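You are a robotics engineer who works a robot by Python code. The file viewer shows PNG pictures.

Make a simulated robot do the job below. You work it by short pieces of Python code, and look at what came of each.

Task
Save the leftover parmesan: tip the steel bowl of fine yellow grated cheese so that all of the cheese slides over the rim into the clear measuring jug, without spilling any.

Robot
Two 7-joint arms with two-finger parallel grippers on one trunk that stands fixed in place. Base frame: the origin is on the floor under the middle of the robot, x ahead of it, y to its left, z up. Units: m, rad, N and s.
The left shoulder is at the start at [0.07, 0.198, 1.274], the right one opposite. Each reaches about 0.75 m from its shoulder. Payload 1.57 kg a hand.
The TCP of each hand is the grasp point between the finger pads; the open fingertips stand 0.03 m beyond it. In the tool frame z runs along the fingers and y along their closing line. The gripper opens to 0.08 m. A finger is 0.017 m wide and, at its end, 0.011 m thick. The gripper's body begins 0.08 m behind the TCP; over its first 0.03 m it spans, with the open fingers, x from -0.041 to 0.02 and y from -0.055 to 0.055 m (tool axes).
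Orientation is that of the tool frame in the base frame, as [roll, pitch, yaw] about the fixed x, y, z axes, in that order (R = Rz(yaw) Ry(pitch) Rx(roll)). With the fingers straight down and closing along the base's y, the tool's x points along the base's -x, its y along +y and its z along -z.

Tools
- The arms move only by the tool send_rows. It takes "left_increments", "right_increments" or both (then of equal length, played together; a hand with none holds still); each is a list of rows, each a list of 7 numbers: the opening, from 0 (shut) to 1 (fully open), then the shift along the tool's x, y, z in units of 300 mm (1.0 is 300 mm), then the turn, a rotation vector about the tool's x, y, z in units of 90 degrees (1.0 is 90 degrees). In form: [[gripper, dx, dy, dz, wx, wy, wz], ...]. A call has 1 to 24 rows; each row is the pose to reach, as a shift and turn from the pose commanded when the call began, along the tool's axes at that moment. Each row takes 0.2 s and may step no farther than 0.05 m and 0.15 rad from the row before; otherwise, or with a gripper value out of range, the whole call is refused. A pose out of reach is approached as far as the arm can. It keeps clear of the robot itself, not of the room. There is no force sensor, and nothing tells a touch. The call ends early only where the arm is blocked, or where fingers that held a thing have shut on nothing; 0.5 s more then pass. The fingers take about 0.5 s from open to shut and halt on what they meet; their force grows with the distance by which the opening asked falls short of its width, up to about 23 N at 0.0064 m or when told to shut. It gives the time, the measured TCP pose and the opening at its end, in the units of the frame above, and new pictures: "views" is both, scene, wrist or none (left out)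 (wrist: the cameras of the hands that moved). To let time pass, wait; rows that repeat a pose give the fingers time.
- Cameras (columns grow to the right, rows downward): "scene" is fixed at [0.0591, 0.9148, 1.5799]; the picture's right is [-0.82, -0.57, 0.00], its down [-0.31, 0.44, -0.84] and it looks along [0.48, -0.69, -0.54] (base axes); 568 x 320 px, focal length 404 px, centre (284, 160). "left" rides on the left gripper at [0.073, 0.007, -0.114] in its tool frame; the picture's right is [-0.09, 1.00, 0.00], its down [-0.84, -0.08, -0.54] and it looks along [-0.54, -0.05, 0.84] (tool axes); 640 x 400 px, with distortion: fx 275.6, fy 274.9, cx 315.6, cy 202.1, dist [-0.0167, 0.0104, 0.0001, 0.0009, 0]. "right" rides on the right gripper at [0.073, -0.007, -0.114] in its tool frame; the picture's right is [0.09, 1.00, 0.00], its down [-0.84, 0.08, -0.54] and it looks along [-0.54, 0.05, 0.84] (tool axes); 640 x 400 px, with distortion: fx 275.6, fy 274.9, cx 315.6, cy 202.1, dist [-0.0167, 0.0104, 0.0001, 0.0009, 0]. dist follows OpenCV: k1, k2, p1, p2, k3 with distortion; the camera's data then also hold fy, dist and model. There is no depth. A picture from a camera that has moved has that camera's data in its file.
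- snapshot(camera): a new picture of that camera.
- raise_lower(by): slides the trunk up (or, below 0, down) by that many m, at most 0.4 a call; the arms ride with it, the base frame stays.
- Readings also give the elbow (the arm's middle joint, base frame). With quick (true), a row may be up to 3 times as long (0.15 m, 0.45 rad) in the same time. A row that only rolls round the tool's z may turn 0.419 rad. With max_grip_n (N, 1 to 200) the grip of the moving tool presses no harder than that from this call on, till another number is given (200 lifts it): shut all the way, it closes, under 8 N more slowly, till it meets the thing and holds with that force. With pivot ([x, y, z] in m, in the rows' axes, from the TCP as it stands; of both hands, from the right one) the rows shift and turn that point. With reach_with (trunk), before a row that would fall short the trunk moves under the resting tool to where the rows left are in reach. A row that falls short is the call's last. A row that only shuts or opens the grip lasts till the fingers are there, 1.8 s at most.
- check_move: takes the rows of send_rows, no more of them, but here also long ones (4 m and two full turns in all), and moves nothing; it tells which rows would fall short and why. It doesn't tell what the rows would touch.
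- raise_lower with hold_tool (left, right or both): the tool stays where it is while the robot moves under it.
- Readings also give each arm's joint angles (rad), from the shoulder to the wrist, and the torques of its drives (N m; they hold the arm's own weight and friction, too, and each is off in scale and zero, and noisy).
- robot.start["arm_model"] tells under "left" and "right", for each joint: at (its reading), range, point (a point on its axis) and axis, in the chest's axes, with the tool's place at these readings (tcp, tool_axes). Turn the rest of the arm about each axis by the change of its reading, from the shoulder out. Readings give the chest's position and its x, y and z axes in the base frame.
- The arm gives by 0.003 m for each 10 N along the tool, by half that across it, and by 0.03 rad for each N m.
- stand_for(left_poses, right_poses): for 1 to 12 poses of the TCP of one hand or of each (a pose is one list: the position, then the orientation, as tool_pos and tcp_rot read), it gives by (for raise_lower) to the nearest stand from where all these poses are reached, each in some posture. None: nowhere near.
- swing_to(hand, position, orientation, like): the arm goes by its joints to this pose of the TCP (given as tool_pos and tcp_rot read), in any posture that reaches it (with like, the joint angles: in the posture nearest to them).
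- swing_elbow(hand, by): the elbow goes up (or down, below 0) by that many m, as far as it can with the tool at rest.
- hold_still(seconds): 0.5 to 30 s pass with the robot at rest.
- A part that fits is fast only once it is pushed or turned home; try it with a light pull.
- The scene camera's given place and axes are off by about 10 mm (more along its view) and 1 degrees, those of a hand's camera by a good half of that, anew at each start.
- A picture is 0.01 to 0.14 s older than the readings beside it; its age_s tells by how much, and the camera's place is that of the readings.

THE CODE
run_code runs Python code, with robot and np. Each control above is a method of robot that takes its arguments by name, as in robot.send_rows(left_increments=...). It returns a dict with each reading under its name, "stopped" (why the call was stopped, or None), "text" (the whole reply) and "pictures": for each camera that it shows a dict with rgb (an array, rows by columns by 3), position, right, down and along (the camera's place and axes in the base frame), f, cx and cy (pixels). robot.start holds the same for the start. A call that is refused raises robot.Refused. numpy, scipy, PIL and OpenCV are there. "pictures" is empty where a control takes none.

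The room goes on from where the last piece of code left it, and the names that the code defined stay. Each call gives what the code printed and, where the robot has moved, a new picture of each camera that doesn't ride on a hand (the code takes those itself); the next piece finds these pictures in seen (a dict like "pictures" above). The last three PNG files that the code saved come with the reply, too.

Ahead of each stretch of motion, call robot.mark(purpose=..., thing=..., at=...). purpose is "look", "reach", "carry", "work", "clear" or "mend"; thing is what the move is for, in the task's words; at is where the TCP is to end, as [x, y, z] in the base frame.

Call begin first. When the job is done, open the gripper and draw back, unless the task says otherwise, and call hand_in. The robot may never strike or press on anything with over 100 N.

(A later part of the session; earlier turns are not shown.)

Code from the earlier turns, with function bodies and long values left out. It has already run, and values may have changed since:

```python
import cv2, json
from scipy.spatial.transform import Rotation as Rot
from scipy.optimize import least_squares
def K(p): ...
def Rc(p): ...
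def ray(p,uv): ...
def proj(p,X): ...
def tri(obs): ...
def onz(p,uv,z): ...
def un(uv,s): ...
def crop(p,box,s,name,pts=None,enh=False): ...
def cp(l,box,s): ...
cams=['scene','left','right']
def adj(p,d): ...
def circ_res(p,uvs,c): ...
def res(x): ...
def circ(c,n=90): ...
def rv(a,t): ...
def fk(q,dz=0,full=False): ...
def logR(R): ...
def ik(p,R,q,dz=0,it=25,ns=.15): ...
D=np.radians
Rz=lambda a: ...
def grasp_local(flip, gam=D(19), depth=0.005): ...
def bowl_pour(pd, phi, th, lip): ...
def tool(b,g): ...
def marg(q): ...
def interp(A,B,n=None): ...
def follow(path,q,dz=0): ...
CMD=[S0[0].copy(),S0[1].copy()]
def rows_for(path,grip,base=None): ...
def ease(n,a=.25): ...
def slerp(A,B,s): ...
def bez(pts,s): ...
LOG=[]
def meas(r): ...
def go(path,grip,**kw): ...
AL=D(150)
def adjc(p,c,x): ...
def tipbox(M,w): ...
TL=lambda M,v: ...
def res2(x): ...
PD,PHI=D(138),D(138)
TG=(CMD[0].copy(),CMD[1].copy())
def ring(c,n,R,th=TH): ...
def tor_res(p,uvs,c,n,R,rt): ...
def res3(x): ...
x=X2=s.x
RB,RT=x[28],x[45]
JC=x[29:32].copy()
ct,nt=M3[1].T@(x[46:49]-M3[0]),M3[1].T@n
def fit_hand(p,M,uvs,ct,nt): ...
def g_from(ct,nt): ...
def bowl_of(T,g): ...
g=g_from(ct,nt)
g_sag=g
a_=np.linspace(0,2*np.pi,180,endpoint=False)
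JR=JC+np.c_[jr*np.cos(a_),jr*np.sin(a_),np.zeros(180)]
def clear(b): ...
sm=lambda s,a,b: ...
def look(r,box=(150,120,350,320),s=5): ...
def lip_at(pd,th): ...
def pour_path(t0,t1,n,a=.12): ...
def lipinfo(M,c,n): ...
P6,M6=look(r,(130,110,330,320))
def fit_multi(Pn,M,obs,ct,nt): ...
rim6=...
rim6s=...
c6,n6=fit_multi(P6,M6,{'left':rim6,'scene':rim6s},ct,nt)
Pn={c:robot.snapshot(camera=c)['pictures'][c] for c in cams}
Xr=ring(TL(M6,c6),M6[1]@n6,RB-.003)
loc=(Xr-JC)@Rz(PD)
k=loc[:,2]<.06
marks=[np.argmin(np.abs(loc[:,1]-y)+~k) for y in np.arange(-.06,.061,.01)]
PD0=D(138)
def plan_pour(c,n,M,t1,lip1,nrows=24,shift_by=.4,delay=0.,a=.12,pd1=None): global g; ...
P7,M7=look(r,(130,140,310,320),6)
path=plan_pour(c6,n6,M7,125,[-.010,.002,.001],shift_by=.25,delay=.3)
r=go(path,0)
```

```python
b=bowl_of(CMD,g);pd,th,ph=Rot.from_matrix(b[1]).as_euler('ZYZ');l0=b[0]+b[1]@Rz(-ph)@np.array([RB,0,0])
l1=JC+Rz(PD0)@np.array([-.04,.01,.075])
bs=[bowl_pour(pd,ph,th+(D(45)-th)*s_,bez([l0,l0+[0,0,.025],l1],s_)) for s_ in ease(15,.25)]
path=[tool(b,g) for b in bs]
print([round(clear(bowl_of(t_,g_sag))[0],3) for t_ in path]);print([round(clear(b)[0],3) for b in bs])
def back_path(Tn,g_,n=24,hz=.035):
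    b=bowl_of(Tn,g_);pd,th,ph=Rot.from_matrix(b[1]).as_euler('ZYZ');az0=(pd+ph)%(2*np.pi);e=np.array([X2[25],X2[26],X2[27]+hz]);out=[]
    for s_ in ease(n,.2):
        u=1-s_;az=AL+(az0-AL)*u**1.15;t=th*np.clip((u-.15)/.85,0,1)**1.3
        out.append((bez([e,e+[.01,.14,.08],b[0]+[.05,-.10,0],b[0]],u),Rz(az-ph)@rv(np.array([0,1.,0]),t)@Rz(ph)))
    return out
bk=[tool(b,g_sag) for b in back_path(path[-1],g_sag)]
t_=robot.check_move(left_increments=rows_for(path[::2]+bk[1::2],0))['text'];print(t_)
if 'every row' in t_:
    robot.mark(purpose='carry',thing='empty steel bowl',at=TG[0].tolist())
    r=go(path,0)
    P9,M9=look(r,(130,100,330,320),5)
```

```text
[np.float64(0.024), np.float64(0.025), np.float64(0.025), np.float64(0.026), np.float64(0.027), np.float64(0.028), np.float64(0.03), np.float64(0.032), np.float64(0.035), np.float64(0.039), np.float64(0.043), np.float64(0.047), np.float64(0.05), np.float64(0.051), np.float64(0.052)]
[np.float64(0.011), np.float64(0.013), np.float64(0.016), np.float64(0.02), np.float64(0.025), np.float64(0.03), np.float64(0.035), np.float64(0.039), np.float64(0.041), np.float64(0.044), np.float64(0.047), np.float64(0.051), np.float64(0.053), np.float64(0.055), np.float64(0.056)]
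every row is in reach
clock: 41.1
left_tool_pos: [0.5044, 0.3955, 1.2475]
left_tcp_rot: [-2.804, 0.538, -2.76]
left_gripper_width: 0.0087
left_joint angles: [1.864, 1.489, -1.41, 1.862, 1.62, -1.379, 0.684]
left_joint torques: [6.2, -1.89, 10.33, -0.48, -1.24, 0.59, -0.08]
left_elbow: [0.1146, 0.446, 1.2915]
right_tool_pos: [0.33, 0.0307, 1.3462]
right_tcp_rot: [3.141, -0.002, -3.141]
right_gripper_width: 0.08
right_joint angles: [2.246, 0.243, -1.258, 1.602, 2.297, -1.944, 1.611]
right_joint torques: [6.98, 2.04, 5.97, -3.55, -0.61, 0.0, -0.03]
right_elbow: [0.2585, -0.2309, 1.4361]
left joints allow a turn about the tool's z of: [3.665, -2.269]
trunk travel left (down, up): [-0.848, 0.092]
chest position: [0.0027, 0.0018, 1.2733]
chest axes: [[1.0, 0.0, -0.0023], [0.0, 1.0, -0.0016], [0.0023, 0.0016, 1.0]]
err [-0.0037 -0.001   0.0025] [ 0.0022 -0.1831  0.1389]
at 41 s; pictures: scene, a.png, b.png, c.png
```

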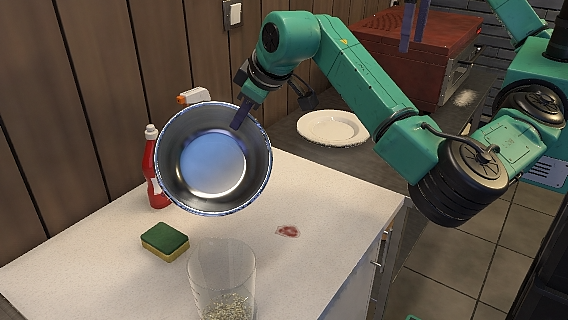

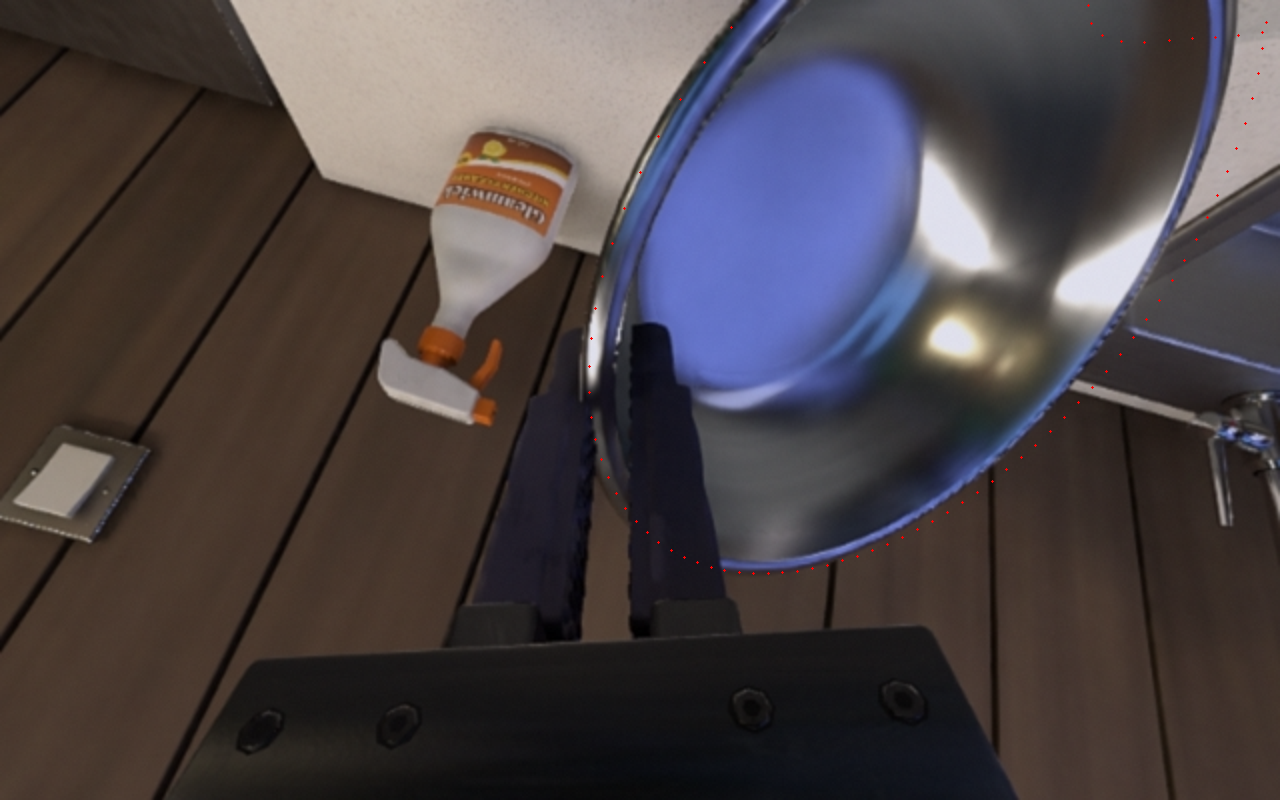

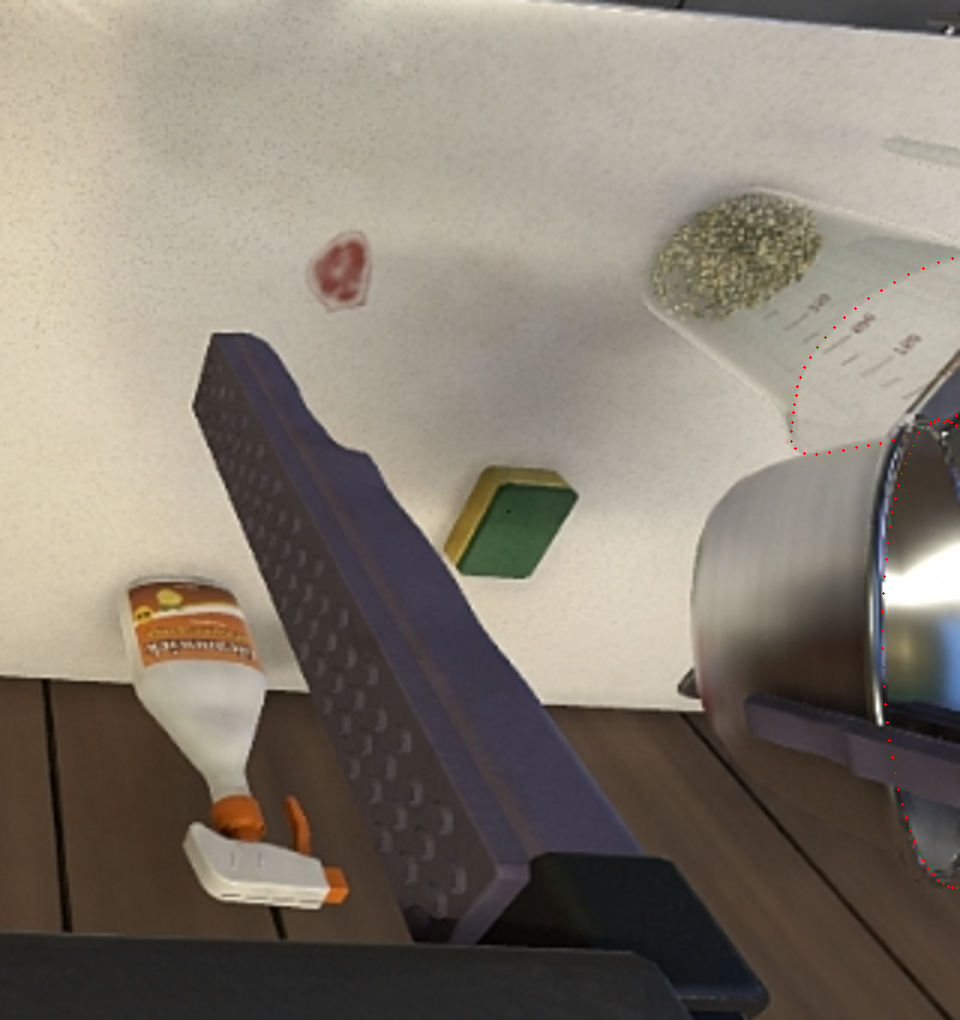

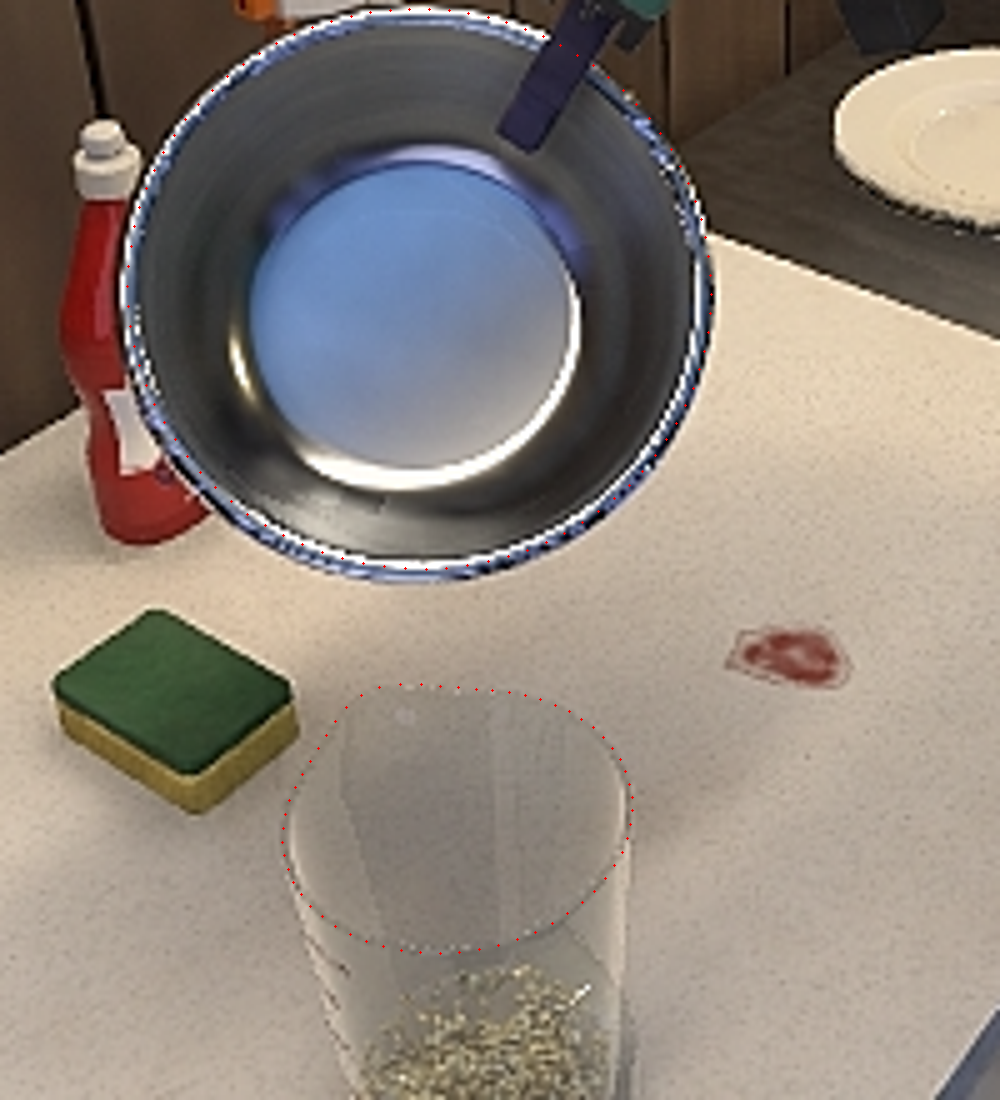

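```python
rim9=[un(u,2) for u in [(743,0),(695,62),(645,145),(608,232),(587,310),(604,490),(620,515),(760,572),(820,565),(890,535),(960,490),(1020,437),(1070,385),(1128,312),(1180,222),(1222,110),(1237,20)]]
c9,n9=fit_multi(P9,M9,{'left':rim9},c6,n6)
hp=np.array([0,-.003,-.0075]);dg=D(26)-np.arctan2(n9[1],-n9[2]);Rx_=rv(np.array([1.,0,0]),dg)
ce,ne=hp+Rx_@(c9-hp),Rx_@n9;print(ce,ne)
g=g_from(ce,ne)
bs=back_path(CMD,g,24,.025);path=[tool(b,g) for b in bs]
Q,E=follow(path,np.array(LOG[-1]['left_joint angles']));pv=CMD
for b,t_,q in zip(bs,path,Q):
    w=t_[0]-.21*t_[1][:,2]
    print(np.round(b[0],3),np.round(clear(b),3),'wrist',np.round(w,3),'d_right %.3f'%np.linalg.norm(w-[.33,.08,max(1.316,w[2])]),'step %.3f %.3f'%(np.linalg.norm(t_[0]-pv[0]),np.linalg.norm(logR(t_[1]@pv[1].T))),np.round(q,1));pv=t_
t_=robot.check_move(left_increments=rows_for(path[1:]+[(path[-1][0]-[0,0,.03],path[-1][1])],0))['text'];print(t_)
```

```text
shift [0.0001 0.0008 0.0016] rot [2.7609 0.2826 1.2971] rms 0.39 gamma 22.2 [-0.0005  0.0901  0.0309] [-0.0885  0.3766 -0.9222]
tilt 46.7 dir 136.7 lip along/lateral/up [-0.0445  0.0072  0.0716]
[-0.0005  0.0873  0.037 ] [-0.0885  0.4367 -0.8953]
[0.514 0.472 1.19 ] [0.052 0.189] wrist [0.39  0.422 1.416] d_right 0.348 step 0.002 0.016 [ 1.8  1.5 -1.4  1.8  1.6 -1.4  0.7]
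[0.516 0.467 1.19 ] [0.054 0.189] wrist [0.393 0.419 1.417] d_right 0.345 step 0.006 0.047 [ 1.8  1.5 -1.4  1.8  1.6 -1.4  0.6]
[0.52  0.459 1.19 ] [0.057 0.189] wrist [0.399 0.413 1.417] d_right 0.340 step 0.009 0.078 [ 1.8  1.4 -1.4  1.8  1.6 -1.4  0.6]
[0.525 0.447 1.188] [0.062 0.188] wrist [0.406 0.403 1.417] d_right 0.332 step 0.013 0.108 [ 1.8  1.4 -1.4  1.8  1.7 -1.4  0.5]
[0.53  0.432 1.185] [0.068 0.186] wrist [0.413 0.389 1.415] d_right 0.320 step 0.017 0.136 [ 1.8  1.4 -1.4  1.8  1.7 -1.5  0.4]
[0.536 0.415 1.18 ] [0.075 0.182] wrist [0.418 0.374 1.41 ] d_right 0.306 step 0.018 0.144 [ 1.8  1.3 -1.4  1.8  1.7 -1.5  0.3]
[0.54  0.398 1.173] [0.082 0.176] wrist [0.42  0.357 1.403] d_right 0.292 step 0.018 0.143 [ 1.8  1.3 -1.4  1.9  1.7 -1.5  0.2]
[0.544 0.38  1.166] [0.09 0.17] wrist [0.421 0.341 1.393] d_right 0.276 step 0.019 0.141 [ 1.8  1.3 -1.4  1.9  1.7 -1.5  0.1]
[0.548 0.362 1.157] [0.099 0.162] wrist [0.419 0.325 1.382] d_right 0.261 step 0.019 0.139 [ 1.8  1.3 -1.5  2.   1.7 -1.5  0. ]
[0.551 0.344 1.147] [0.109 0.154] wrist [0.415 0.311 1.369] d_right 0.246 step 0.019 0.137 [ 1.8  1.3 -1.5  2.   1.6 -1.5 -0. ]
[0.553 0.325 1.137] [0.12  0.145] wrist [0.41  0.297 1.355] d_right 0.231 step 0.019 0.134 [ 1.7  1.3 -1.5  2.1  1.6 -1.5 -0.1]
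[0.554 0.306 1.125] [0.133 0.135] wrist [0.405 0.285 1.339] d_right 0.218 step 0.019 0.132 [ 1.7  1.3 -1.5  2.2  1.5 -1.4 -0.2]
[0.556 0.287 1.113] [0.146 0.125] wrist [0.398 0.274 1.322] d_right 0.206 step 0.019 0.129 [ 1.7  1.3 -1.5  2.2  1.5 -1.4 -0.3]
[0.556 0.267 1.101] [0.161 0.115] wrist [0.392 0.265 1.305] d_right 0.195 step 0.019 0.126 [ 1.6  1.4 -1.5  2.3  1.4 -1.3 -0.4]
[0.557 0.247 1.088] [0.176 0.104] wrist [0.387 0.257 1.287] d_right 0.188 step 0.019 0.123 [ 1.5  1.4 -1.6  2.3  1.3 -1.3 -0.4]
[0.557 0.227 1.074] [0.193 0.093] wrist [0.382 0.251 1.268] d_right 0.185 step 0.019 0.119 [ 1.5  1.4 -1.6  2.3  1.2 -1.2 -0.5]
[0.556 0.206 1.061] [0.212 0.081] wrist [0.379 0.245 1.25 ] d_right 0.185 step 0.019 0.115 [ 1.4  1.3 -1.6  2.3  1.2 -1.1 -0.6]
[0.556 0.185 1.047] [0.231 0.07 ] wrist [0.378 0.24  1.232] d_right 0.187 step 0.019 0.110 [ 1.4  1.3 -1.6  2.3  1.1 -1.1 -0.7]
[0.555 0.164 1.034] [0.251 0.057] wrist [0.381 0.236 1.217] d_right 0.192 step 0.019 0.102 [ 1.3  1.3 -1.6  2.3  1.1 -1.  -0.8]
[0.553 0.144 1.022] [0.269 0.045] wrist [0.387 0.231 1.205] d_right 0.196 step 0.017 0.089 [ 1.3  1.3 -1.6  2.3  1.1 -1.  -0.8]
[0.552 0.129 1.012] [0.284 0.035] wrist [0.392 0.226 1.195] d_right 0.199 step 0.014 0.064 [ 1.2  1.2 -1.6  2.2  1.1 -1.  -0.9]
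[0.552 0.117 1.006] [0.294 0.028] wrist [0.395 0.221 1.188] d_right 0.201 step 0.010 0.041 [ 1.2  1.2 -1.5  2.2  1.1 -1.  -0.9]
[0.551 0.111 1.002] [0.301 0.025] wrist [0.397 0.218 1.185] d_right 0.202 step 0.006 0.021 [ 1.2  1.2 -1.5  2.2  1.1 -1.  -1. ]
[0.551 0.108 1.   ] [0.303 0.023] wrist [0.398 0.216 1.183] d_right 0.202 step 0.002 0.005 [ 1.2  1.2 -1.5  2.2  1.1 -1.  -1. ]
every row is in reach
at 41 s; pictures: scene
```

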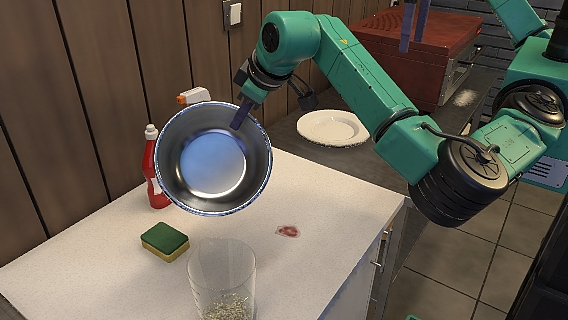

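```python
robot.mark(purpose='carry',thing='empty steel bowl',at=(path[-1][0]-[0,0,.025]).tolist())
r=go(path,0)
P10,M10=look(r,(220,90,380,230),6)
b=bowl_of(M10,g)
crop(P10['right'],(280,125,430,275),6,'b.png',proj(adjc(P10['right'],'right',X2),ring(b[0],b[1][:,2],RB,a_[::2])))
```

```text
clock: 46.4
left_tool_pos: [0.4671, 0.1578, 0.9959]
left_tcp_rot: [2.69, 0.087, 1.055]
left_gripper_width: 0.0087
left_joint angles: [1.461, 1.18, -1.834, 2.217, 1.094, -0.892, -0.892]
left_joint torques: [7.43, 0.08, 9.92, 0.52, -1.49, 0.5, 0.02]
left_elbow: [0.1876, 0.419, 1.2535]
right_tool_pos: [0.3301, 0.0306, 1.3462]
right_tcp_rot: [3.141, -0.002, -3.141]
right_gripper_width: 0.08
right_joint angles: [2.246, 0.241, -1.258, 1.602, 2.297, -1.943, 1.613]
right_joint torques: [7.23, 2.12, 5.92, -3.3, -0.62, 0.0, 0.02]
right_elbow: [0.256, -0.2328, 1.435]
left joints allow a turn about the tool's z of: [2.094, -4.014]
trunk travel left (down, up): [-0.848, 0.092]
chest position: [0.0034, 0.0018, 1.2741]
chest axes: [[1.0, 0.0, -0.0024], [0.0, 1.0, -0.001], [0.0024, 0.001, 1.0]]
err [-0.0019  0.002   0.0006] [0.1431 0.0624 0.3954]
at 46 s; pictures: scene, a.png, c.png, b.png
```

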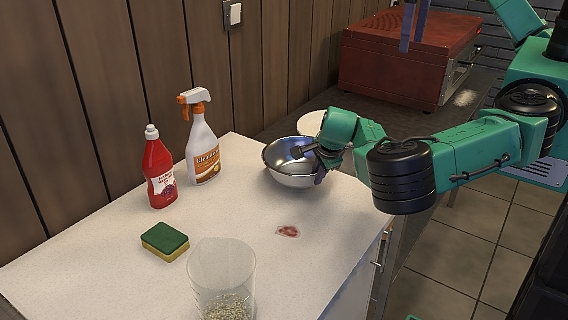

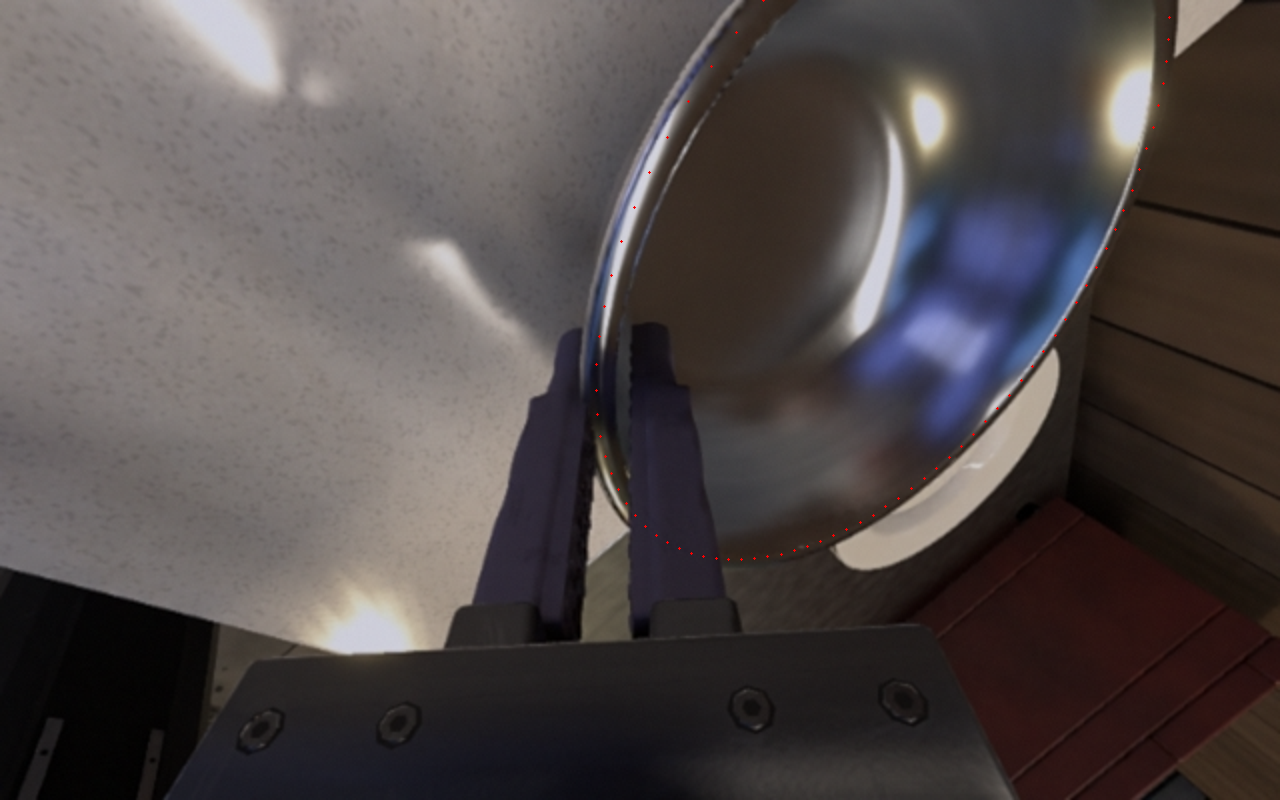

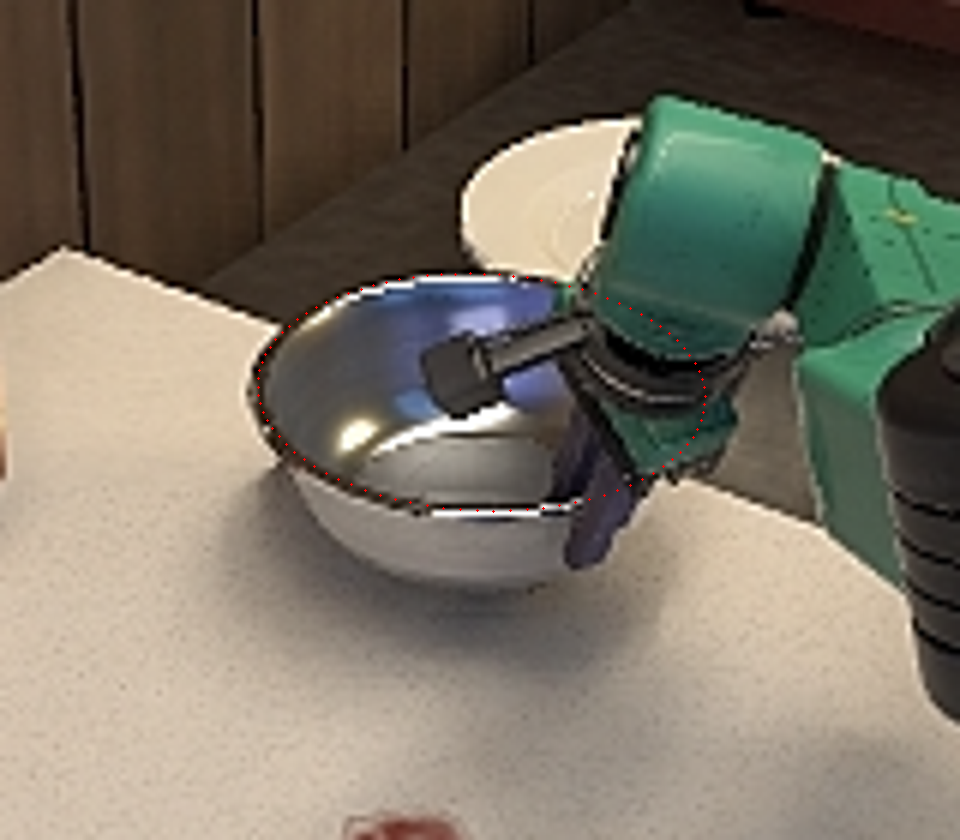

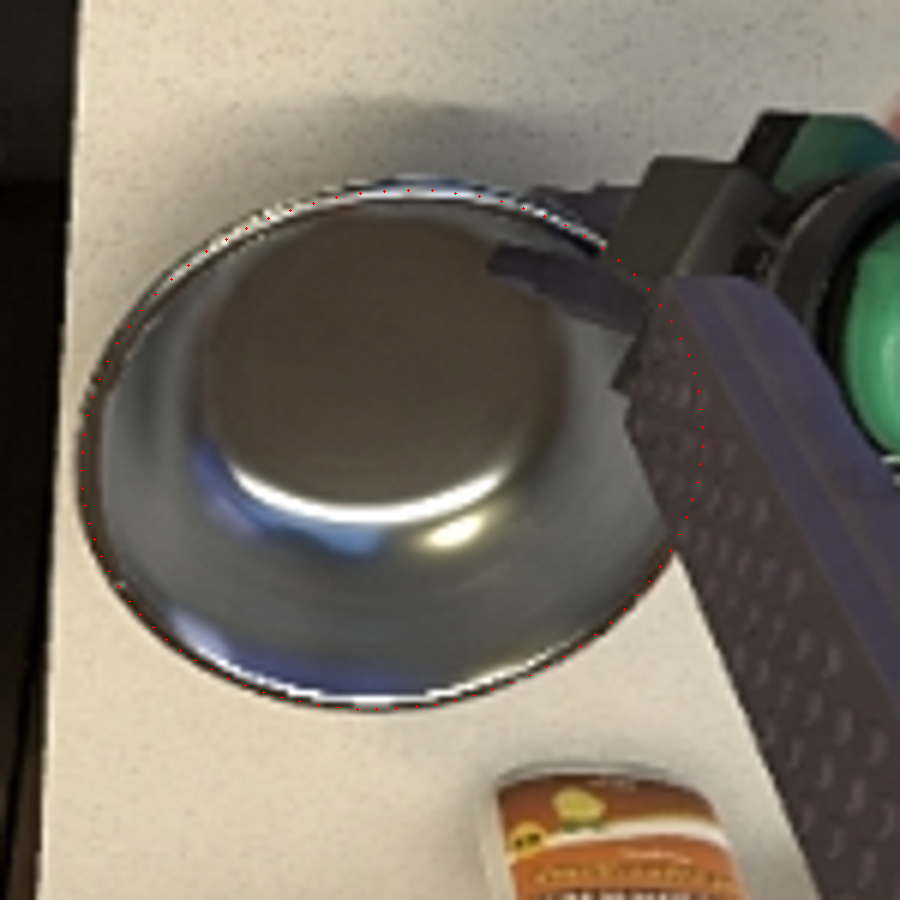

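```python
A=(CMD[0].copy(),CMD[1].copy());e=A[0]+[.001,0,-.027]
robot.mark(purpose='carry',thing='empty steel bowl',at=e.tolist())
r=go([(A[0]+(e-A[0])*s_,A[1]) for s_ in [.15,.42,.68,.87,.97,1]],0)
out=np.array([np.cos(AL)*np.sin(D(21)),np.sin(AL)*np.sin(D(21)),np.cos(D(21))])
end=np.array([.41,.27,1.15])
path=[(e,A[1])]+[(bez([e,e+.09*out,e+.14*out,end],s_),A[1]) for s_ in ease(11,.35)]
gr=[.45]*5+list(np.linspace(.5,1,7))
t_=robot.check_move(left_increments=rows_for(path,gr))['text'];print(t_)
if 'every row' in t_ and not r['stopped']:
    robot.mark(purpose='clear',thing='empty steel bowl',at=end.tolist())
    r=go(path,gr)
    PF={c:robot.snapshot(camera=c)['pictures'][c] for c in cams}
    crop(PF['left'],(0,0,640,400),2,'a.png');crop(PF['right'],(280,30,640,310),4,'b.png');crop(PF['scene'],(0,0,568,320),3,'c.png')
```

```text
clock: 47.7
left_tool_pos: [0.469, 0.1564, 0.9716]
left_tcp_rot: [2.684, 0.08, 1.053]
left_gripper_width: 0.0087
left_joint angles: [1.398, 1.152, -1.857, 2.169, 1.009, -0.831, -0.866]
left_joint torques: [6.41, 0.57, 7.96, 0.44, -0.88, 0.21, 0.11]
left_elbow: [0.1954, 0.4163, 1.2453]
right_tool_pos: [0.3299, 0.0307, 1.347]
right_tcp_rot: [3.141, -0.002, -3.141]
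right_gripper_width: 0.08
right_joint angles: [2.246, 0.241, -1.258, 1.602, 2.297, -1.943, 1.613]
right_joint torques: [6.63, 2.35, 5.34, -3.38, -0.63, 0.04, -0.05]
right_elbow: [0.256, -0.2328, 1.435]
left joints allow a turn about the tool's z of: [2.269, -4.014]
trunk travel left (down, up): [-0.848, 0.092]
chest position: [0.0017, 0.0008, 1.2753]
chest axes: [[1.0, 0.0, -0.0018], [0.0, 1.0, -0.0008], [0.0018, 0.0008, 1.0]]
err [-0.001   0.0006  0.0033] [ 0.3209 -0.4344  0.3102]
every row is in reach
clock: 50.8
left_tool_pos: [0.4089, 0.2703, 1.1516]
left_tcp_rot: [2.691, 0.093, 1.052]
left_gripper_width: 0.0798
left_joint angles: [1.74, 1.672, -1.461, 2.381, 1.751, -1.312, -1.342]
left_joint torques: [4.0, -1.1, 8.35, -0.85, -1.11, 0.37, 0.05]
left_elbow: [0.0719, 0.4492, 1.2804]
right_tool_pos: [0.3293, 0.0313, 1.3475]
right_tcp_rot: [3.141, -0.002, -3.141]
right_gripper_width: 0.08
right_joint angles: [2.244, 0.243, -1.258, 1.6, 2.295, -1.943, 1.609]
right_joint torques: [7.47, 2.15, 6.21, -3.18, -0.6, 0.05, 0.04]
right_elbow: [0.2616, -0.2351, 1.4362]
left joints allow a turn about the tool's z of: [1.571, -4.363]
trunk travel left (down, up): [-0.848, 0.092]
chest position: [0.0025, 0.0017, 1.2752]
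chest axes: [[1.0, 0.0, -0.0018], [0.0, 1.0, -0.0013], [0.0018, 0.0013, 1.0]]
err [-0.0011  0.0003  0.0016] [-0.1266  0.2827  0.2179]
at 51 s; pictures: scene, a.png, b.png, c.png
```

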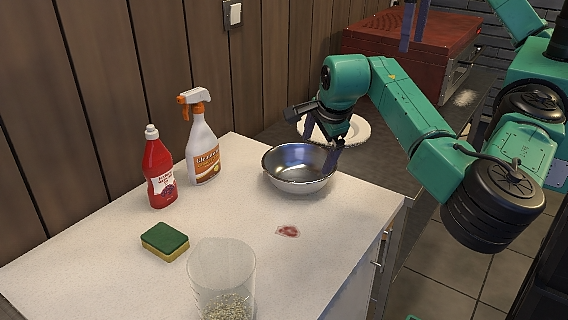

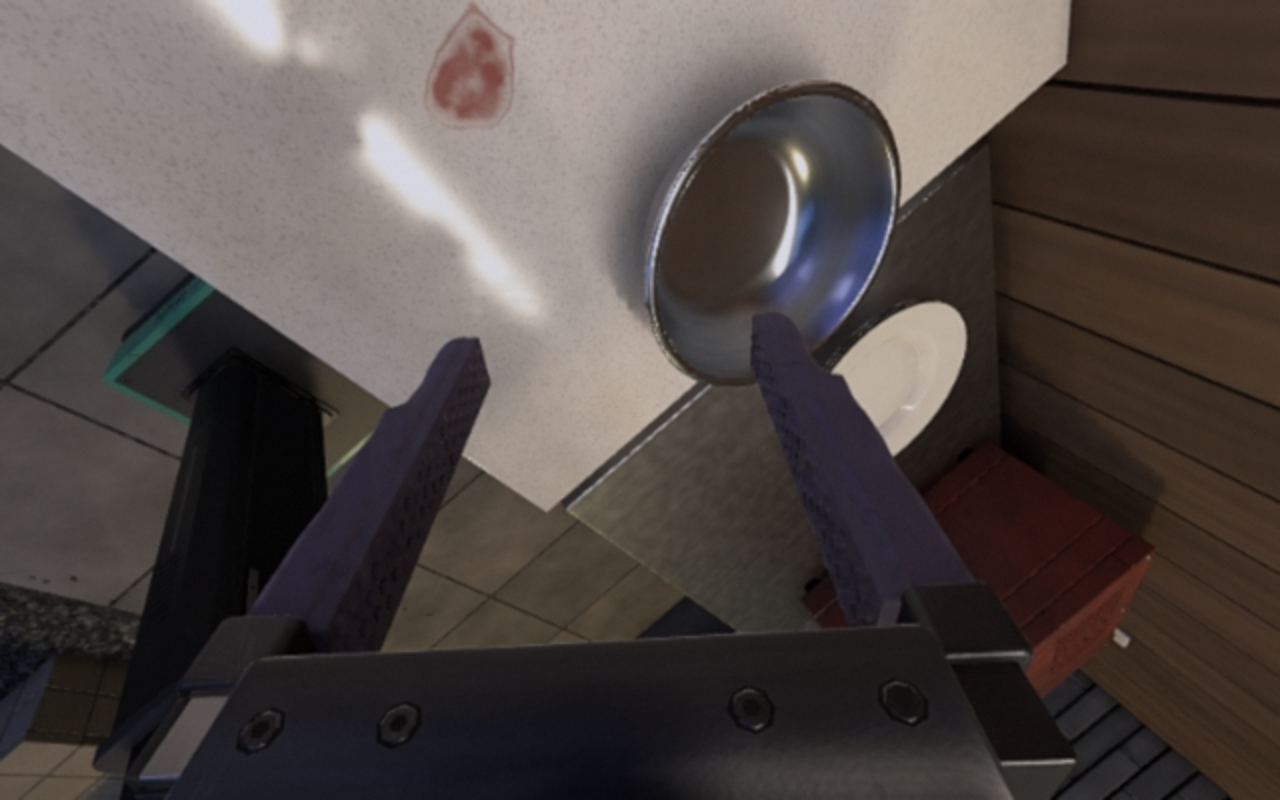

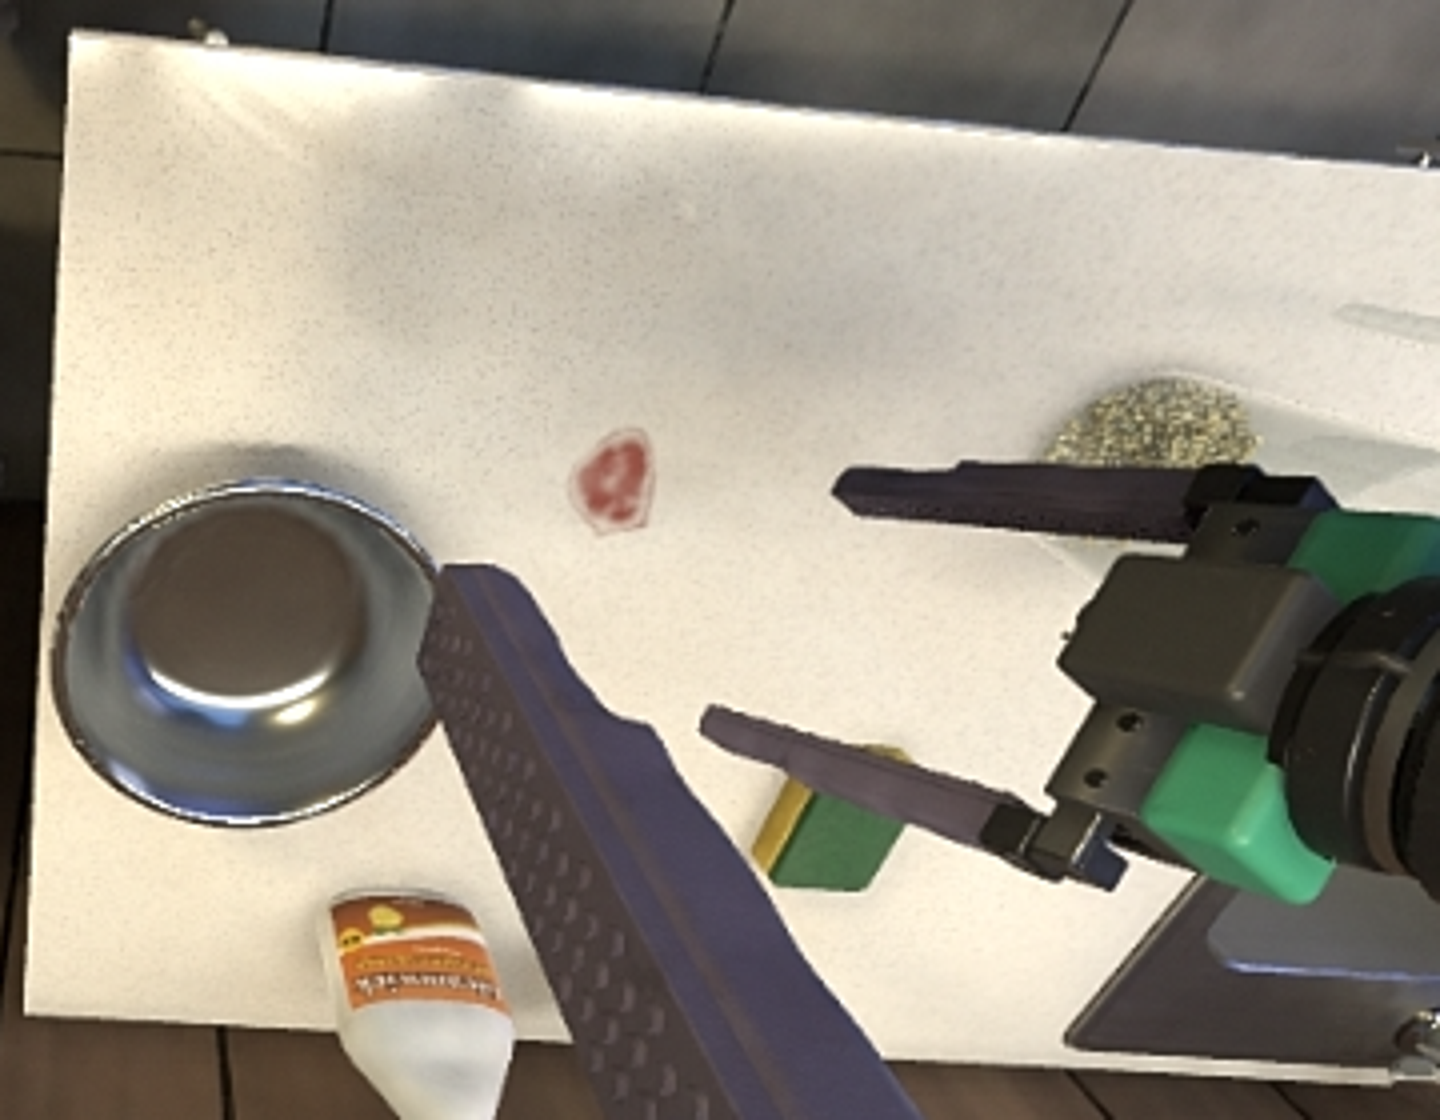

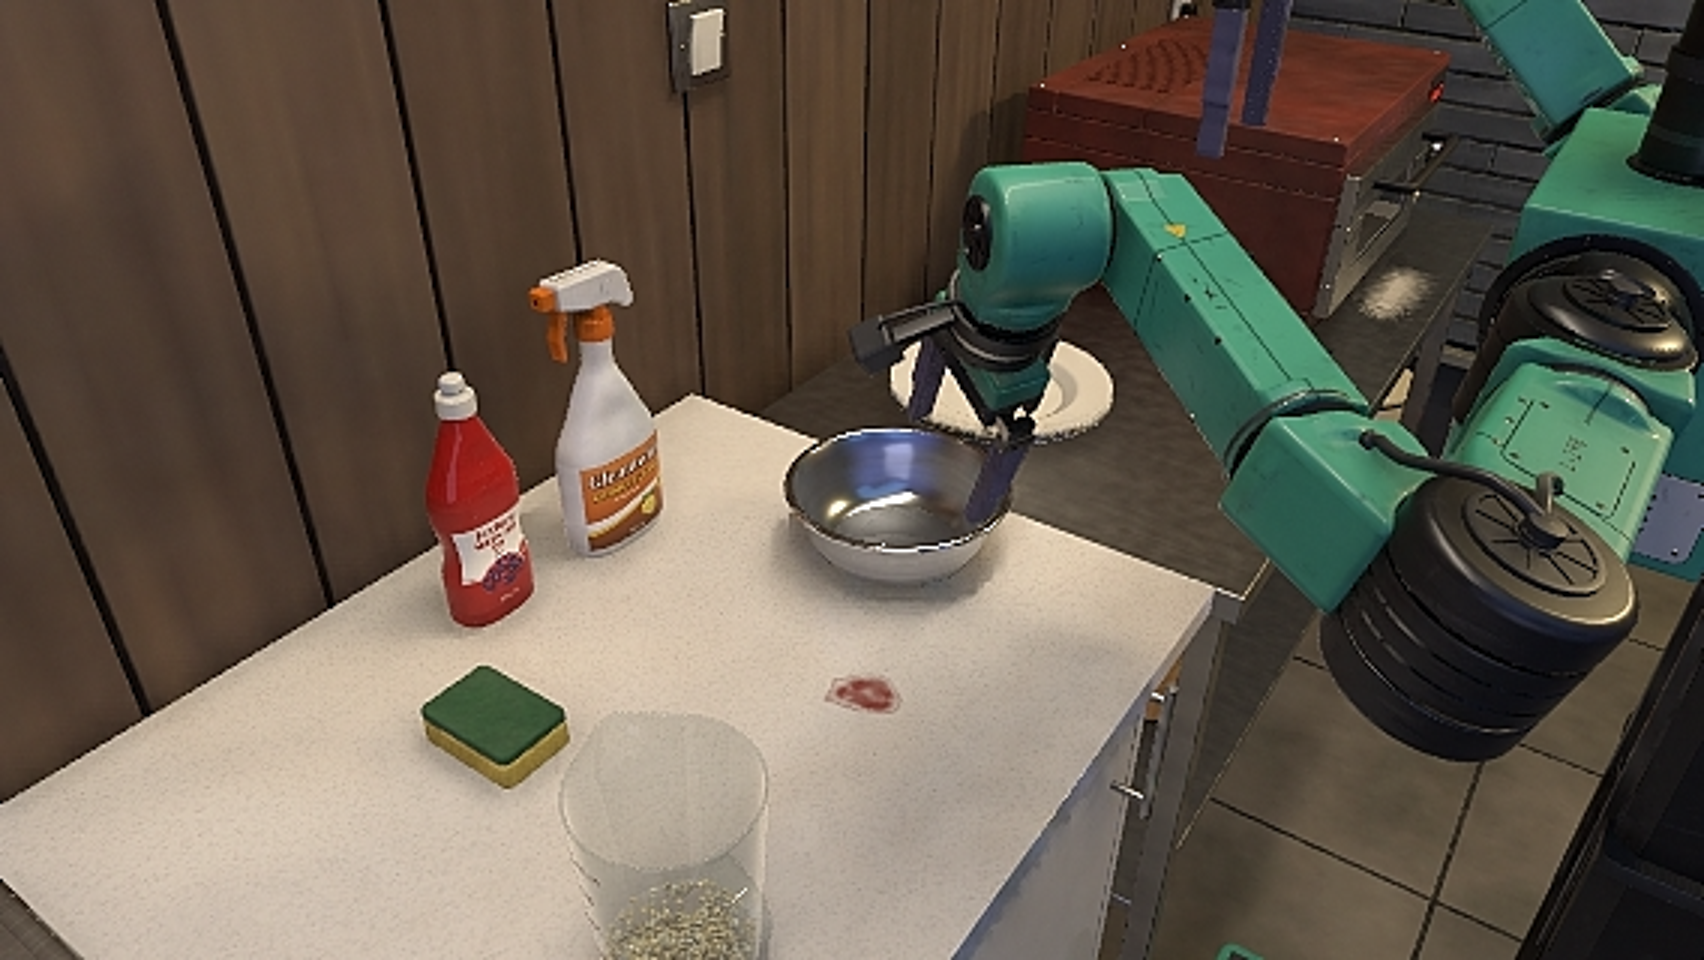

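Request:
hand_in()

```text
Handed in.
```

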